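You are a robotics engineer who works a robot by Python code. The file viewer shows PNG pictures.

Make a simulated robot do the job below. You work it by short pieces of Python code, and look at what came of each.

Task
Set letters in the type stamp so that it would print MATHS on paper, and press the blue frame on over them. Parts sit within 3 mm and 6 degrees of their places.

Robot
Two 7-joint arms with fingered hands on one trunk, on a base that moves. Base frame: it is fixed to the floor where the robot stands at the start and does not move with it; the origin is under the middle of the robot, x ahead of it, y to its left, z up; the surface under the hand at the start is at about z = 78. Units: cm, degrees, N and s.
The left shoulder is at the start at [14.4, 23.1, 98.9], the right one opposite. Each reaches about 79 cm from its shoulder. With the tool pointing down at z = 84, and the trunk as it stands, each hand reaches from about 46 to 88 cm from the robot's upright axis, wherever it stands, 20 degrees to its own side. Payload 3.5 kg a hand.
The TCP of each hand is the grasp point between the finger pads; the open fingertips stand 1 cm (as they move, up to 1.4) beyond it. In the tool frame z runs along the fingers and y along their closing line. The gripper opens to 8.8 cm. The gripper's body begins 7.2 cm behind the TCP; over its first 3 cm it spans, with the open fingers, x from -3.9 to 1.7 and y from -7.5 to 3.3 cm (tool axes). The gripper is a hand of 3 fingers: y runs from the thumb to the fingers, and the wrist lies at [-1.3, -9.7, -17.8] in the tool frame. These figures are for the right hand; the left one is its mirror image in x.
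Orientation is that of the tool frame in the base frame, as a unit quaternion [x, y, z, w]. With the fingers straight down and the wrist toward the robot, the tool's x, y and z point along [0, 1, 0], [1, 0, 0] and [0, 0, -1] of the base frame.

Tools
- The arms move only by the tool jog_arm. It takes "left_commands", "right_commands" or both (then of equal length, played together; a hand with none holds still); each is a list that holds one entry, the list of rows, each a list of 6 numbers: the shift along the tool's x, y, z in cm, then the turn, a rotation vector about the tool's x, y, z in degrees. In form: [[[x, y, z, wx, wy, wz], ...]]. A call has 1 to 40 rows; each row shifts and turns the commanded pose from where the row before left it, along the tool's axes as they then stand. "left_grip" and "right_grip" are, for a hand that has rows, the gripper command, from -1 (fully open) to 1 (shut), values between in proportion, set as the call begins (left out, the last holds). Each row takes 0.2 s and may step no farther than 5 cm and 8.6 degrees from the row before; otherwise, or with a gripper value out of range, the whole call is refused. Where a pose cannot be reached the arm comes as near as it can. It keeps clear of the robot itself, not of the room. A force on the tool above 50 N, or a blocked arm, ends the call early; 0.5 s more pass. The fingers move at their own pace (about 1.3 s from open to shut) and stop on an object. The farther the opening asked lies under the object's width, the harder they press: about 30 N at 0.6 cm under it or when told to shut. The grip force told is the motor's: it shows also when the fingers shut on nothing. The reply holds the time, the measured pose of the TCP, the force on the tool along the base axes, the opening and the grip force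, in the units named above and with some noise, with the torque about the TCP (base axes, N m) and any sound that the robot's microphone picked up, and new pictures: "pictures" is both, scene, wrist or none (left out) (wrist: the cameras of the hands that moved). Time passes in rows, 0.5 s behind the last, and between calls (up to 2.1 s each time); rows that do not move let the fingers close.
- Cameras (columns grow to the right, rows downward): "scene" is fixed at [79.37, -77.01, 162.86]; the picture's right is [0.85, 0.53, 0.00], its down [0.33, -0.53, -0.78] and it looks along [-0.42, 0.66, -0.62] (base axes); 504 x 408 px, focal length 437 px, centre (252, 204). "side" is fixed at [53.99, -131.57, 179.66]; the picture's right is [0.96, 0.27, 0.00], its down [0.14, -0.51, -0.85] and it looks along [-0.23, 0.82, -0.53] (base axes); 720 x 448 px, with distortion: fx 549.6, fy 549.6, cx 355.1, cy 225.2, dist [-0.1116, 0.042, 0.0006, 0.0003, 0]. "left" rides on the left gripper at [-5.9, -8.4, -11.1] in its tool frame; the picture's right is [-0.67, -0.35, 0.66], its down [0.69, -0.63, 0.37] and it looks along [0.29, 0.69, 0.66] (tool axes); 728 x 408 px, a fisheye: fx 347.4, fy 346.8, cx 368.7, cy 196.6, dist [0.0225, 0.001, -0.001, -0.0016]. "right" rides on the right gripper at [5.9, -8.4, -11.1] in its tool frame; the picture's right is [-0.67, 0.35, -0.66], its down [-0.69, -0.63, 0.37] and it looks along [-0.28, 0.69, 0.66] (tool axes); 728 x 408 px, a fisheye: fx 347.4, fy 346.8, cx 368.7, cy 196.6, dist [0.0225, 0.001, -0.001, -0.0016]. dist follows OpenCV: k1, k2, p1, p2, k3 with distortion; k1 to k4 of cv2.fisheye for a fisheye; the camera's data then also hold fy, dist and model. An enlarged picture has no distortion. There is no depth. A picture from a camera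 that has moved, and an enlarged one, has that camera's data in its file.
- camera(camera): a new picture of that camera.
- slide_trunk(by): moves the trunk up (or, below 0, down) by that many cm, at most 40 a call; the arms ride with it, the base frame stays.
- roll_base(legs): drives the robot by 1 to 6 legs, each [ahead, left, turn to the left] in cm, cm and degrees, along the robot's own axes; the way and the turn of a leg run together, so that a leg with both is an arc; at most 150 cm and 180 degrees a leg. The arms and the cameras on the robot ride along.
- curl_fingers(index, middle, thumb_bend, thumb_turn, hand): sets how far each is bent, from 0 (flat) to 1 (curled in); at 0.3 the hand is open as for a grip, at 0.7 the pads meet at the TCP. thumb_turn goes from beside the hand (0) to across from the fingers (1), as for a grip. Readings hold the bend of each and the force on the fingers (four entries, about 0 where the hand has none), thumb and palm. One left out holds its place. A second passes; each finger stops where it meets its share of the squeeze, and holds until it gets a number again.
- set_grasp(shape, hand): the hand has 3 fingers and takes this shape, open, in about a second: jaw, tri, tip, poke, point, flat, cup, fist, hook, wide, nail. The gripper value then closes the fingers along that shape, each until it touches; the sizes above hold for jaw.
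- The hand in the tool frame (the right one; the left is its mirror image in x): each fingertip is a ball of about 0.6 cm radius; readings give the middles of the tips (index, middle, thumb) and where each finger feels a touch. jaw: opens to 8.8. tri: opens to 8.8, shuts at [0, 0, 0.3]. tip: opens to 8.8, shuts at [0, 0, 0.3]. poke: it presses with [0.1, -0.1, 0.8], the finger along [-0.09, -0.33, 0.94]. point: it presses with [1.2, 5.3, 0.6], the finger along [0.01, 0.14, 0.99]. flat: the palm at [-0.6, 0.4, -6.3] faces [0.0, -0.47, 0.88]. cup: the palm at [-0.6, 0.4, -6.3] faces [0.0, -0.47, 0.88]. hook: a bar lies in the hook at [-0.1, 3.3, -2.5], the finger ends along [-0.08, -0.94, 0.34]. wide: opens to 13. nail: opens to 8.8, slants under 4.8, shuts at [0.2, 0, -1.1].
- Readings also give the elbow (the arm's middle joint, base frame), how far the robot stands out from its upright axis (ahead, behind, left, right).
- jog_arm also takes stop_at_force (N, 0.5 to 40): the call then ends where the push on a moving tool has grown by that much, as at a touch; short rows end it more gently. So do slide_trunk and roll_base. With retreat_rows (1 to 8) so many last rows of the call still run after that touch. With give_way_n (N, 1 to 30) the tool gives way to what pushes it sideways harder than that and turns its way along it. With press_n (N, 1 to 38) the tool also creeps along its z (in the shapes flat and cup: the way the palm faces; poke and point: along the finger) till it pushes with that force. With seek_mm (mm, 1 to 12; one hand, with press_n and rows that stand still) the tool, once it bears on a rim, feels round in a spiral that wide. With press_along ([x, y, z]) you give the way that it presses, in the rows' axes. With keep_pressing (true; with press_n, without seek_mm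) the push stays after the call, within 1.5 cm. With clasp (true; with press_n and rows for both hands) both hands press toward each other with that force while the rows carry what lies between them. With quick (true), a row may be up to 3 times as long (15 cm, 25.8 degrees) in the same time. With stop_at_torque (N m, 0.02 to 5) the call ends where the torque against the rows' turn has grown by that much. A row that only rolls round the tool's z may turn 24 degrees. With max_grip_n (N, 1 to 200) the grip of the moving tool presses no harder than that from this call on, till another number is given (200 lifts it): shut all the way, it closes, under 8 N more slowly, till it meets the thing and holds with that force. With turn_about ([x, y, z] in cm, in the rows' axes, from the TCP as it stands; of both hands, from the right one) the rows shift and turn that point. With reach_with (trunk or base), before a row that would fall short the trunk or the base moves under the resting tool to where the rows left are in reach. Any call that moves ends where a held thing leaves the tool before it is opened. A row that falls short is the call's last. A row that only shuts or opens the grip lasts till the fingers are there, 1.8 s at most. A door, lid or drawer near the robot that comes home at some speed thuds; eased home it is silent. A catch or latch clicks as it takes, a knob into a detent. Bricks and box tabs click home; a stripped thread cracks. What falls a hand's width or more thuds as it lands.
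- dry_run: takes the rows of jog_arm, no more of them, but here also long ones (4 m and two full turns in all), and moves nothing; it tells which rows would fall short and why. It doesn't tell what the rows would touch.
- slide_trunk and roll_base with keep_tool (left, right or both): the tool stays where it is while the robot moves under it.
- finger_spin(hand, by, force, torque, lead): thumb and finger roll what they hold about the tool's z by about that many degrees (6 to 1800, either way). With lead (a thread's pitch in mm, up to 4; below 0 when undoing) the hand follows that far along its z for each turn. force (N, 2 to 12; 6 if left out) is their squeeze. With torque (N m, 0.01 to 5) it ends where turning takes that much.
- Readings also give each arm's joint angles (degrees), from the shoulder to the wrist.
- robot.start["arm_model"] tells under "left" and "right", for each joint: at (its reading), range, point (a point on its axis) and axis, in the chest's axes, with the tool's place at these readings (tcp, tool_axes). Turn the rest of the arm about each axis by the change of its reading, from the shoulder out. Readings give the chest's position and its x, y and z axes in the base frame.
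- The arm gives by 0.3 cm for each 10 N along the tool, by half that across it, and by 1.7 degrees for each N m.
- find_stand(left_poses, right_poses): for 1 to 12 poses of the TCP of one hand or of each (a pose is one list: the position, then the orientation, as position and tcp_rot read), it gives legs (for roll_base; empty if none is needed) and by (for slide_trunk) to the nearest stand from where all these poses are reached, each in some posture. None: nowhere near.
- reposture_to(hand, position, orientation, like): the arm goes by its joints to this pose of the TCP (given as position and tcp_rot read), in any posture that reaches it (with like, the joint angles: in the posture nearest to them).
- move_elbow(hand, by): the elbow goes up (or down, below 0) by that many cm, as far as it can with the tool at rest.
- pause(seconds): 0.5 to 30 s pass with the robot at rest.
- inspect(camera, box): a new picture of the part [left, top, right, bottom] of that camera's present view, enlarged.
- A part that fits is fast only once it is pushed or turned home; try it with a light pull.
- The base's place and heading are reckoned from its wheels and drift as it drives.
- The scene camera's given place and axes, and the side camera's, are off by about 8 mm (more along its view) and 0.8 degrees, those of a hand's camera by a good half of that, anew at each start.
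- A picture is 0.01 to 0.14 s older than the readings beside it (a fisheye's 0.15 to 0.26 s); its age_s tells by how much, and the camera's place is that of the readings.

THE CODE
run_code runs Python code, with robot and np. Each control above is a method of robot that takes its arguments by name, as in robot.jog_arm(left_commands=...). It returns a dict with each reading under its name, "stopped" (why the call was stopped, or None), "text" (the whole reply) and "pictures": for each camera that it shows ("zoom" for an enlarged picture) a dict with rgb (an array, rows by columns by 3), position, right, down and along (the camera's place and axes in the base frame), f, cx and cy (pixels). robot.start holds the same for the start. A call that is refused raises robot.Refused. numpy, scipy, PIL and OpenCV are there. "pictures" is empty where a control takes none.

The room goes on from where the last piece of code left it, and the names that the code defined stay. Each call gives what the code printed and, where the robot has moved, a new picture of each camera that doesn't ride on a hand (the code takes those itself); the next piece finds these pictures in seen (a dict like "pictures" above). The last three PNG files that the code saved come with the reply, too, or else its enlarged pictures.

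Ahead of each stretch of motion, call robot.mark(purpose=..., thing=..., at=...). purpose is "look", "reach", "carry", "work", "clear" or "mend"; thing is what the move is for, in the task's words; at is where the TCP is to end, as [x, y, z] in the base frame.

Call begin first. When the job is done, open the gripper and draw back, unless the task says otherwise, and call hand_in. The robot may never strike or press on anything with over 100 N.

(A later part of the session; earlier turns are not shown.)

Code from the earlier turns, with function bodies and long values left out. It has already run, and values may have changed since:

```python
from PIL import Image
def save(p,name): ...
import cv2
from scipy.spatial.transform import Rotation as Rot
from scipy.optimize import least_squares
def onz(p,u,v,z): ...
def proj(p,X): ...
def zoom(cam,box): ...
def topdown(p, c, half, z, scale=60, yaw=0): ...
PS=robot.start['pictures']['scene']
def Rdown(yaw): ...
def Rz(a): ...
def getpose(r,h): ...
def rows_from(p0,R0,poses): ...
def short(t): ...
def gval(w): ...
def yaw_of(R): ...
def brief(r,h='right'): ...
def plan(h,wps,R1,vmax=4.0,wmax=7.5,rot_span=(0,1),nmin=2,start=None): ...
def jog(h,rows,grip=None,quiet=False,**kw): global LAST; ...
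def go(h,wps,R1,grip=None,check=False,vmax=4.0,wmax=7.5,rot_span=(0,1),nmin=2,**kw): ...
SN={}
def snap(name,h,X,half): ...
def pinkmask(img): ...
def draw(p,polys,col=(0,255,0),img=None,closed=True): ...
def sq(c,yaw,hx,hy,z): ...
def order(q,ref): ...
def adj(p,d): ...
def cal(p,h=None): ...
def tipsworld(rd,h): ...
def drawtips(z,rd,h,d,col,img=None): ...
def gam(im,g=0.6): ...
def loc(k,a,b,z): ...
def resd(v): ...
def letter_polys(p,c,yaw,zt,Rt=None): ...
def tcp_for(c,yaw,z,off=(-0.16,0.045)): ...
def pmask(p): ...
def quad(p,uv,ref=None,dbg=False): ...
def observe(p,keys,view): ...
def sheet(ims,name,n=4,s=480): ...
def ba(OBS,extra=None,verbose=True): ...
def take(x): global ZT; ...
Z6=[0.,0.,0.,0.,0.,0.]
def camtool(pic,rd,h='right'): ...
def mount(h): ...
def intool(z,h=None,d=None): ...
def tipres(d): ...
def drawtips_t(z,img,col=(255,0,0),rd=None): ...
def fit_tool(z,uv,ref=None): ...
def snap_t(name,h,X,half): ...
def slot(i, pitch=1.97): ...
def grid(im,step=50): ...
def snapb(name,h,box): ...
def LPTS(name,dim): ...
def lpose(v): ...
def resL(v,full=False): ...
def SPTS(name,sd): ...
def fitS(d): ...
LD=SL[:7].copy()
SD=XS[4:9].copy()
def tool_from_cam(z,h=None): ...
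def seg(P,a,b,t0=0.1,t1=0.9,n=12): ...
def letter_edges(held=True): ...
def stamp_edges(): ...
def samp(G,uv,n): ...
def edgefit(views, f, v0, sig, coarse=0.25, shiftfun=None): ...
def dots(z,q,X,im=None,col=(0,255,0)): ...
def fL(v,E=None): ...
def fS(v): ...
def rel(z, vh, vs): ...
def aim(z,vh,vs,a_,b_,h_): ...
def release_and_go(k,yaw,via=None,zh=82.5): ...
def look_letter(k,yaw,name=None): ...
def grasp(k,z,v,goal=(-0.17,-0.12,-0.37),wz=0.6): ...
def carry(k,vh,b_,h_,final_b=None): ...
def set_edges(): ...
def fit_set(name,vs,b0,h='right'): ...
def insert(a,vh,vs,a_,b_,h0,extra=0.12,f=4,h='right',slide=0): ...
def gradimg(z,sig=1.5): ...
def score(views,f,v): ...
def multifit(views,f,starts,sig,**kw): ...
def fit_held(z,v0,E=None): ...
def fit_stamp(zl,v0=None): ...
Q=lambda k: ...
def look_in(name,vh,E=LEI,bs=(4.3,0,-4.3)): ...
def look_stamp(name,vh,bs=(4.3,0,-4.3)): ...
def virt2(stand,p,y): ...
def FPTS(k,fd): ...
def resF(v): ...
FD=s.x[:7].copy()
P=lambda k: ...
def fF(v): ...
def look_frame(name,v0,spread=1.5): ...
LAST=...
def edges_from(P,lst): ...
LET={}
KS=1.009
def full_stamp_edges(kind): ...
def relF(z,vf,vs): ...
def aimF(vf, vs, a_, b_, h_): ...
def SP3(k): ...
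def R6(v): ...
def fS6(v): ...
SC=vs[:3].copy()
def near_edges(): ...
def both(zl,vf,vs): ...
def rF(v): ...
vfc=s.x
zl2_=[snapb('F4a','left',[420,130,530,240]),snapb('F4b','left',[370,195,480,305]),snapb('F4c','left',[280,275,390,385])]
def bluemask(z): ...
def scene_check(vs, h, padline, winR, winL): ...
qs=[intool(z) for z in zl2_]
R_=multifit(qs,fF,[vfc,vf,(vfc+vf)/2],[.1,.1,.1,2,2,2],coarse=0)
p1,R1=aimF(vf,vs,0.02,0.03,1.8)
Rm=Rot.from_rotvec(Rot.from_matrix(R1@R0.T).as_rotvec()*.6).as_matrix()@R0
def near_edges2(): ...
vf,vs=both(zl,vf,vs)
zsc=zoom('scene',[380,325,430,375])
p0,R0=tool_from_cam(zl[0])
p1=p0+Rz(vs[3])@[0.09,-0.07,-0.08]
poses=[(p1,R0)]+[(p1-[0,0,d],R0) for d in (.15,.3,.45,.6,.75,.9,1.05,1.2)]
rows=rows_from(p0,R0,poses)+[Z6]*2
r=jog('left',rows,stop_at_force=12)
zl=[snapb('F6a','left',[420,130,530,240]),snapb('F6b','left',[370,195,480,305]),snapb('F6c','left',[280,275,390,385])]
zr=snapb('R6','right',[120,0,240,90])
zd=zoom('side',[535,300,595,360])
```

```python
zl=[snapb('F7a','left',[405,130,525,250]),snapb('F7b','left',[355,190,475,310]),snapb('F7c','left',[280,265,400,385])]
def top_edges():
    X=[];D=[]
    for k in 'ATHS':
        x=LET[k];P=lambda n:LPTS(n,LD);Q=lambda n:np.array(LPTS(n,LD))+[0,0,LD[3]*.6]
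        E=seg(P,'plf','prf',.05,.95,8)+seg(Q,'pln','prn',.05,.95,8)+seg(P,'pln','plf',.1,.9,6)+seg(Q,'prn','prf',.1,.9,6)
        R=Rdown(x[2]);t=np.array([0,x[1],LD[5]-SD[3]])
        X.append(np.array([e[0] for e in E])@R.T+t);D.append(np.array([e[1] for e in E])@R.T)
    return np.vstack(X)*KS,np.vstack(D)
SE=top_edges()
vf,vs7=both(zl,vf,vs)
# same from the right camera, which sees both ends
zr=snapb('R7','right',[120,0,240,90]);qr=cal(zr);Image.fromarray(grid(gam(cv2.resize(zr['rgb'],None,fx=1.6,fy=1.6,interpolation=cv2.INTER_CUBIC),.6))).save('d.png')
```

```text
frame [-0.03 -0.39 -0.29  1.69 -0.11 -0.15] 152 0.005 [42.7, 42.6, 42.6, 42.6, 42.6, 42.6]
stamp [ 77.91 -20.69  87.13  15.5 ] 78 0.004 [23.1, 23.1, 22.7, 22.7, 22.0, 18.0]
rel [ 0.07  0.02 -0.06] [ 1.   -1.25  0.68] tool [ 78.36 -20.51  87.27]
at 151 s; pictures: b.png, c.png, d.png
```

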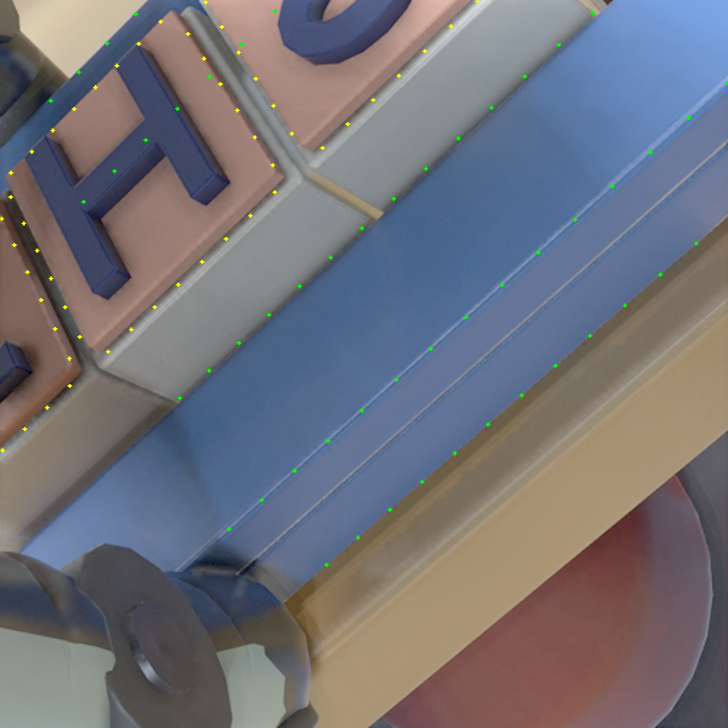

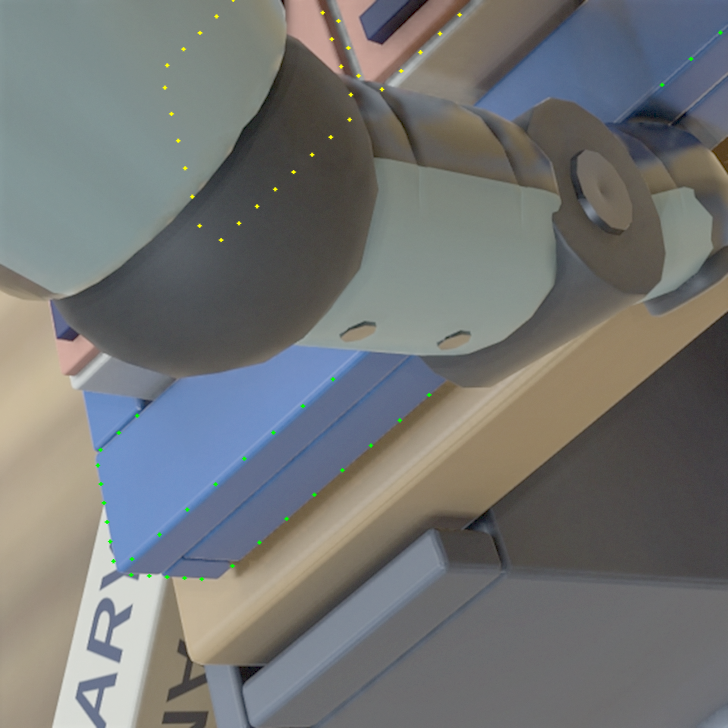

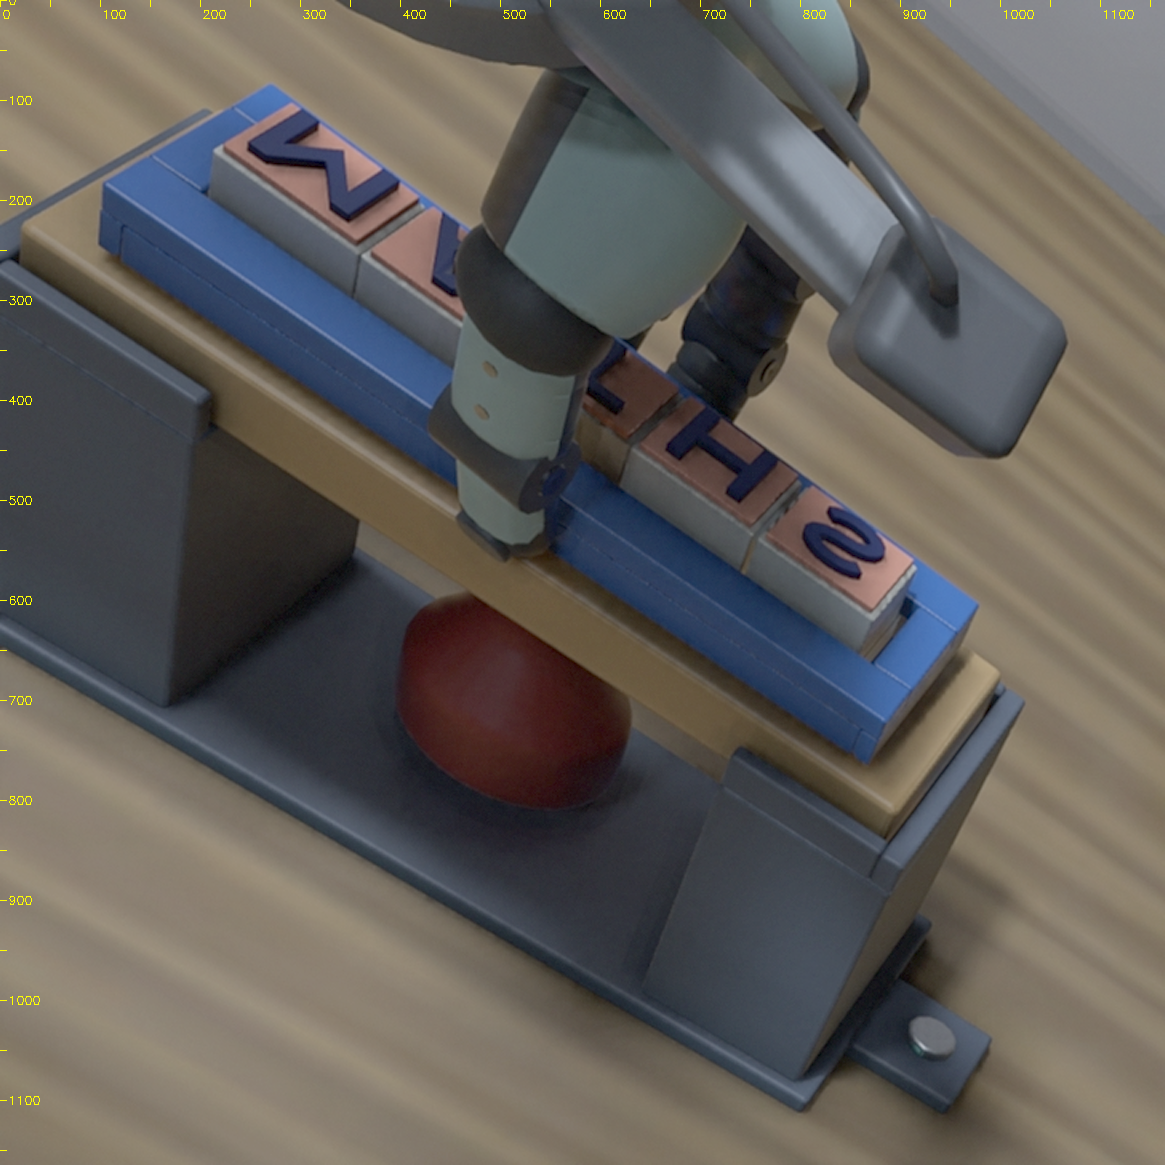

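```python
CW={'Mplf':(292,103),'Mpln':(224,146),'Mprn':(358,243),'Mprf':(419,201),'Splf':(806,486),'Spln':(759,533),'Sprn':(872,611),'Sprf':(914,562)}
CFr={'opn':(105,184),'opf':(272,85),'omf':(978,605),'omn':(883,728),'bpn':(100,245),'bmn':(868,761),'wmn':(872,663),'smn':(910,691),'spn':(152,156),'spf':(236,108)}
for k in LET:LET[k][0]=0.0
s=least_squares(lambda v:np.r_[(proj(qr,np.array([SP3(k) for k in CW])@R6(v).T+v[:3])*1.6-np.array(list(CW.values()))).ravel()/2,v[4:]/.3,(v[2]-87)/.15],np.r_[vs,0,0]);vr=s.x;print(vr,s.fun)
def fr(x):
    R=R6(vr)@Rdown(0)@Rot.from_rotvec(np.radians(x[3:])).as_matrix();t=vr[:3]+R6(vr)@[x[0],x[1],x[2]+FD[3]]
    return np.r_[(proj(qr,np.array([FPTS(k,FD) for k in CFr])@R.T+t)*1.6-np.array(list(CFr.values()))).ravel()/2,x[0]/.05,x[1]/.06,x[5]/.4]
s=least_squares(fr,np.zeros(6));print('frame in stamp a,b,h,rot',s.x,np.sqrt(np.diag(np.linalg.inv(s.jac.T@s.jac))),s.fun)
def ab(uv,h): return (R6(vr).T@(onz(qr,uv[0]/1.6,uv[1]/1.6,vr[2]+h)-vr[:3]))[:2]
print('wood near edge',ab((24,228),-.78),ab((893,811),-.78));print('frame near top',ab((105,184),.49),ab((883,728),.49));print('pads near',ab((224,146),1.39),ab((872,611),1.39))
```

```text
[ 77.65 -20.73  86.65  15.17  -0.15   0.07] [ 0.38  0.71 -0.79  0.25 -1.4  -0.64  0.23 -1.61  2.58  0.52  2.47  1.24 -1.77 -0.21 -1.19 -0.4  -0.48  0.23 -2.31]
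frame in stamp a,b,h,rot [ 0.05 -0.03 -0.01 -0.03 -0.06 -0.06] [0.04 0.02 0.04 0.48 0.22 0.2 ] [-0.46 -0.24  1.27 -0.35  1.02  0.02  0.61 -2.3   0.44 -0.02 -1.03  1.73  0.25  0.98  0.05  0.22 -0.74  0.24 -1.44  0.2   0.92 -0.43 -0.14]
wood near edge [-2.52  6.43] [-2.44 -6.51]
frame near top [-2.08  5.71] [-2.14 -5.82]
pads near [-0.86  4.91] [-0.81 -4.78]
at 151 s; pictures: none, as the robot has not moved
```

```python
p0,R0=getpose(LAST,'left')
pe=np.array([64,-4,105.])
robot.mark(purpose='clear',thing='blue frame',at=[float(c) for c in pe])
r=jog('left',[[0,0,-0.3,0,0,0]],quiet=True);print(r['left_force'],r['left_position'])
r=jog('left',[Z6],grip=gval(7.5),quiet=True);print(r['left_force'],r['left_grip_width'],[l for l in r['text'].split('\n') if 'heard' in l])
p0,R0=getpose(LAST,'left')
rows=plan('left',[p0+[0,0,4],p0+[-3,3,10],pe],Rdown(3),vmax=3.6,rot_span=(.15,1))+[Z6]
t=robot.dry_run(left_commands=[rows])['text'];print(t);assert t.startswith('every')
r=jog('left',rows,grip=-1.0);print([l for l in r['text'].split('\n') if 'heard' in l])
zE=snap('end','left',SC+[0,0,0],70);save(zE,'a.png')
zr=snapb('R8','right',[120,0,240,90]);save(zr,'b.png')
```

```text
[-1.3, 0.4, 5.8] [78.3, -20.36, 87.28]
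[0.1, 0.0, -1.1] 7.63 []
every row is in reach
left fingertips at the last pose, as now bent (base frame): [[68.4, -4.3, 104.2], [68.2, -2.7, 104.1], [59.4, -4.2, 104.2]]
t 158.8 stop None | left p [ 63.73  -3.84 104.36] yaw 3.24 zaxis [-0.004, -0.007, -1.0] F [-0.1, -1.0, 0.1] T [-0.01, -0.03, -0.01] w 8.32 g 0.0
   tips [[-0.59, 4.97, 0.16], [1.02, 5.01, 0.4], [0.0, -5.12, 0.08]] ff [0.0, 0.0, 0.0, 0.1, 0.0, 0.1] q [135.3, 76.6, -65.3, 120.5, 136.9, -124.0, 123.4]
[]
at 160 s; pictures: scene, side, a.png, b.png
```

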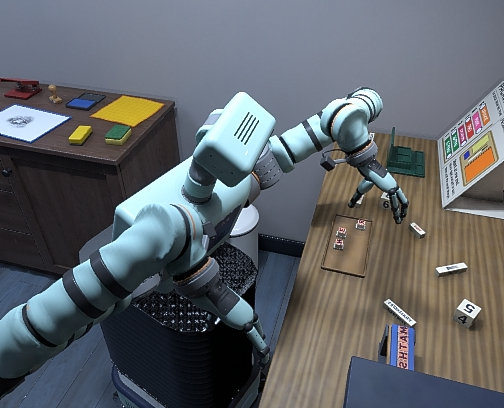

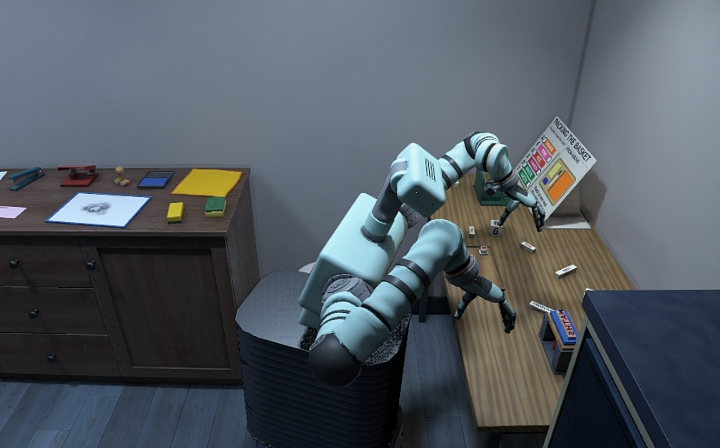

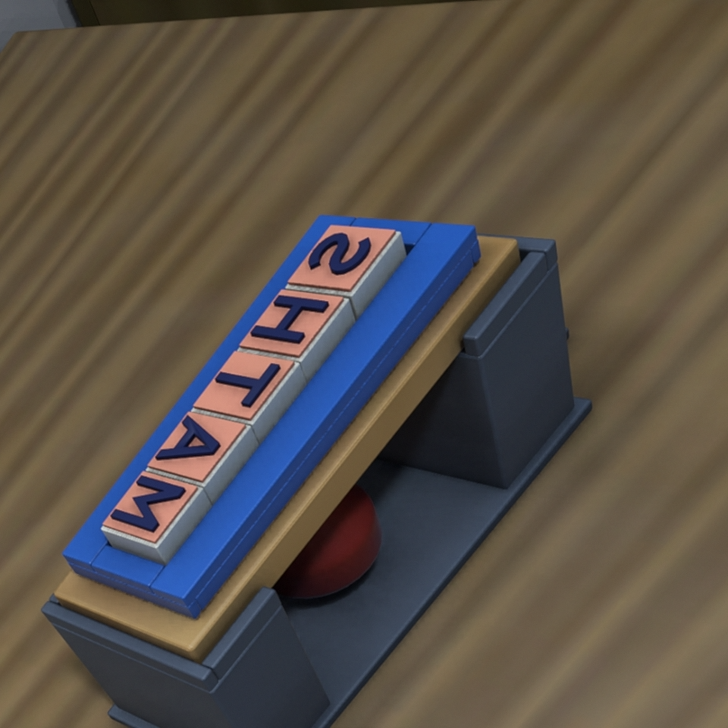

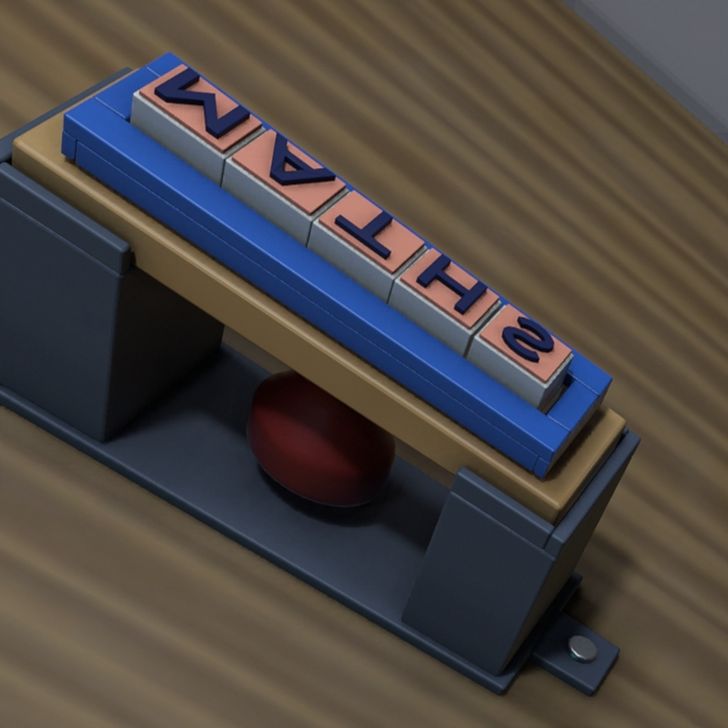

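```python
t=topdown(qr if False else cal(zr),vr[:2],(3,7.5),vr[2]+1.45,70,yaw=vr[3]+180)
Image.fromarray(np.ascontiguousarray(t[:,::-1])).save('a.png')
now=robot.camera(camera='scene')['pictures']['scene']['rgb']
Image.fromarray(np.hstack([PS['rgb'][100:,290:],now[100:,290:]])).resize((1284,924),Image.LANCZOS).save('b.png')
print('frame shift since the press (px):',cv2.phaseCorrelate(bluemask(SN['R7'])[380:500,440:640],bluemask(zr)[380:500,440:640])[0])
```

```text
frame shift since the press (px): (0.40716631541037884, 0.2539073834140453)
at 162 s; pictures: a.png, b.png
```

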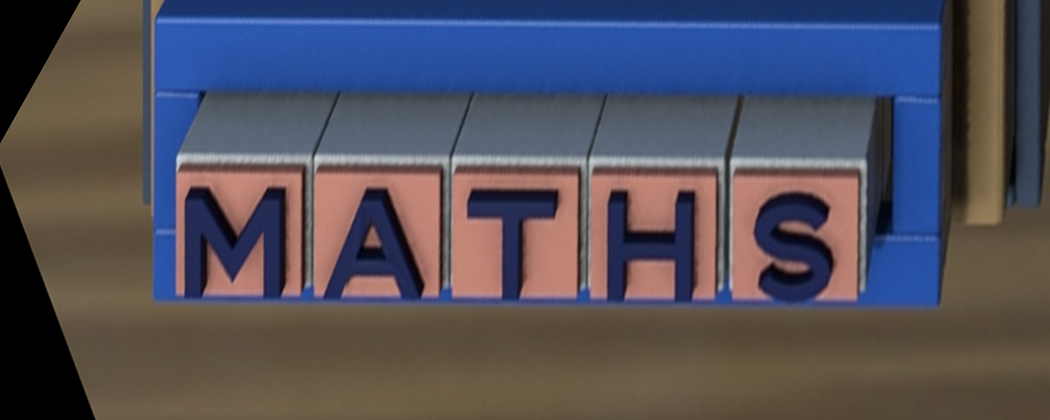

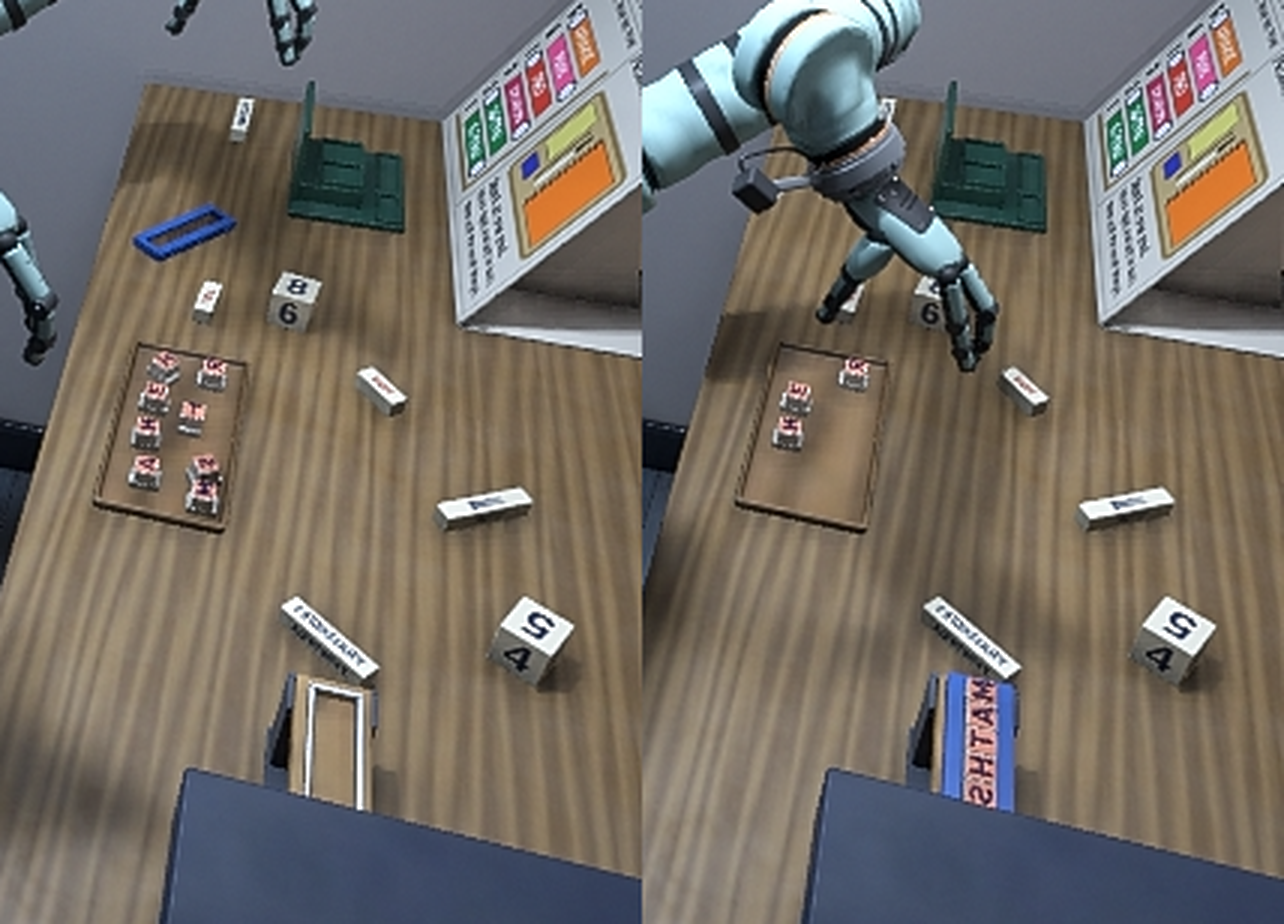

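Request:
hand_in()

```text
Handed in.
```

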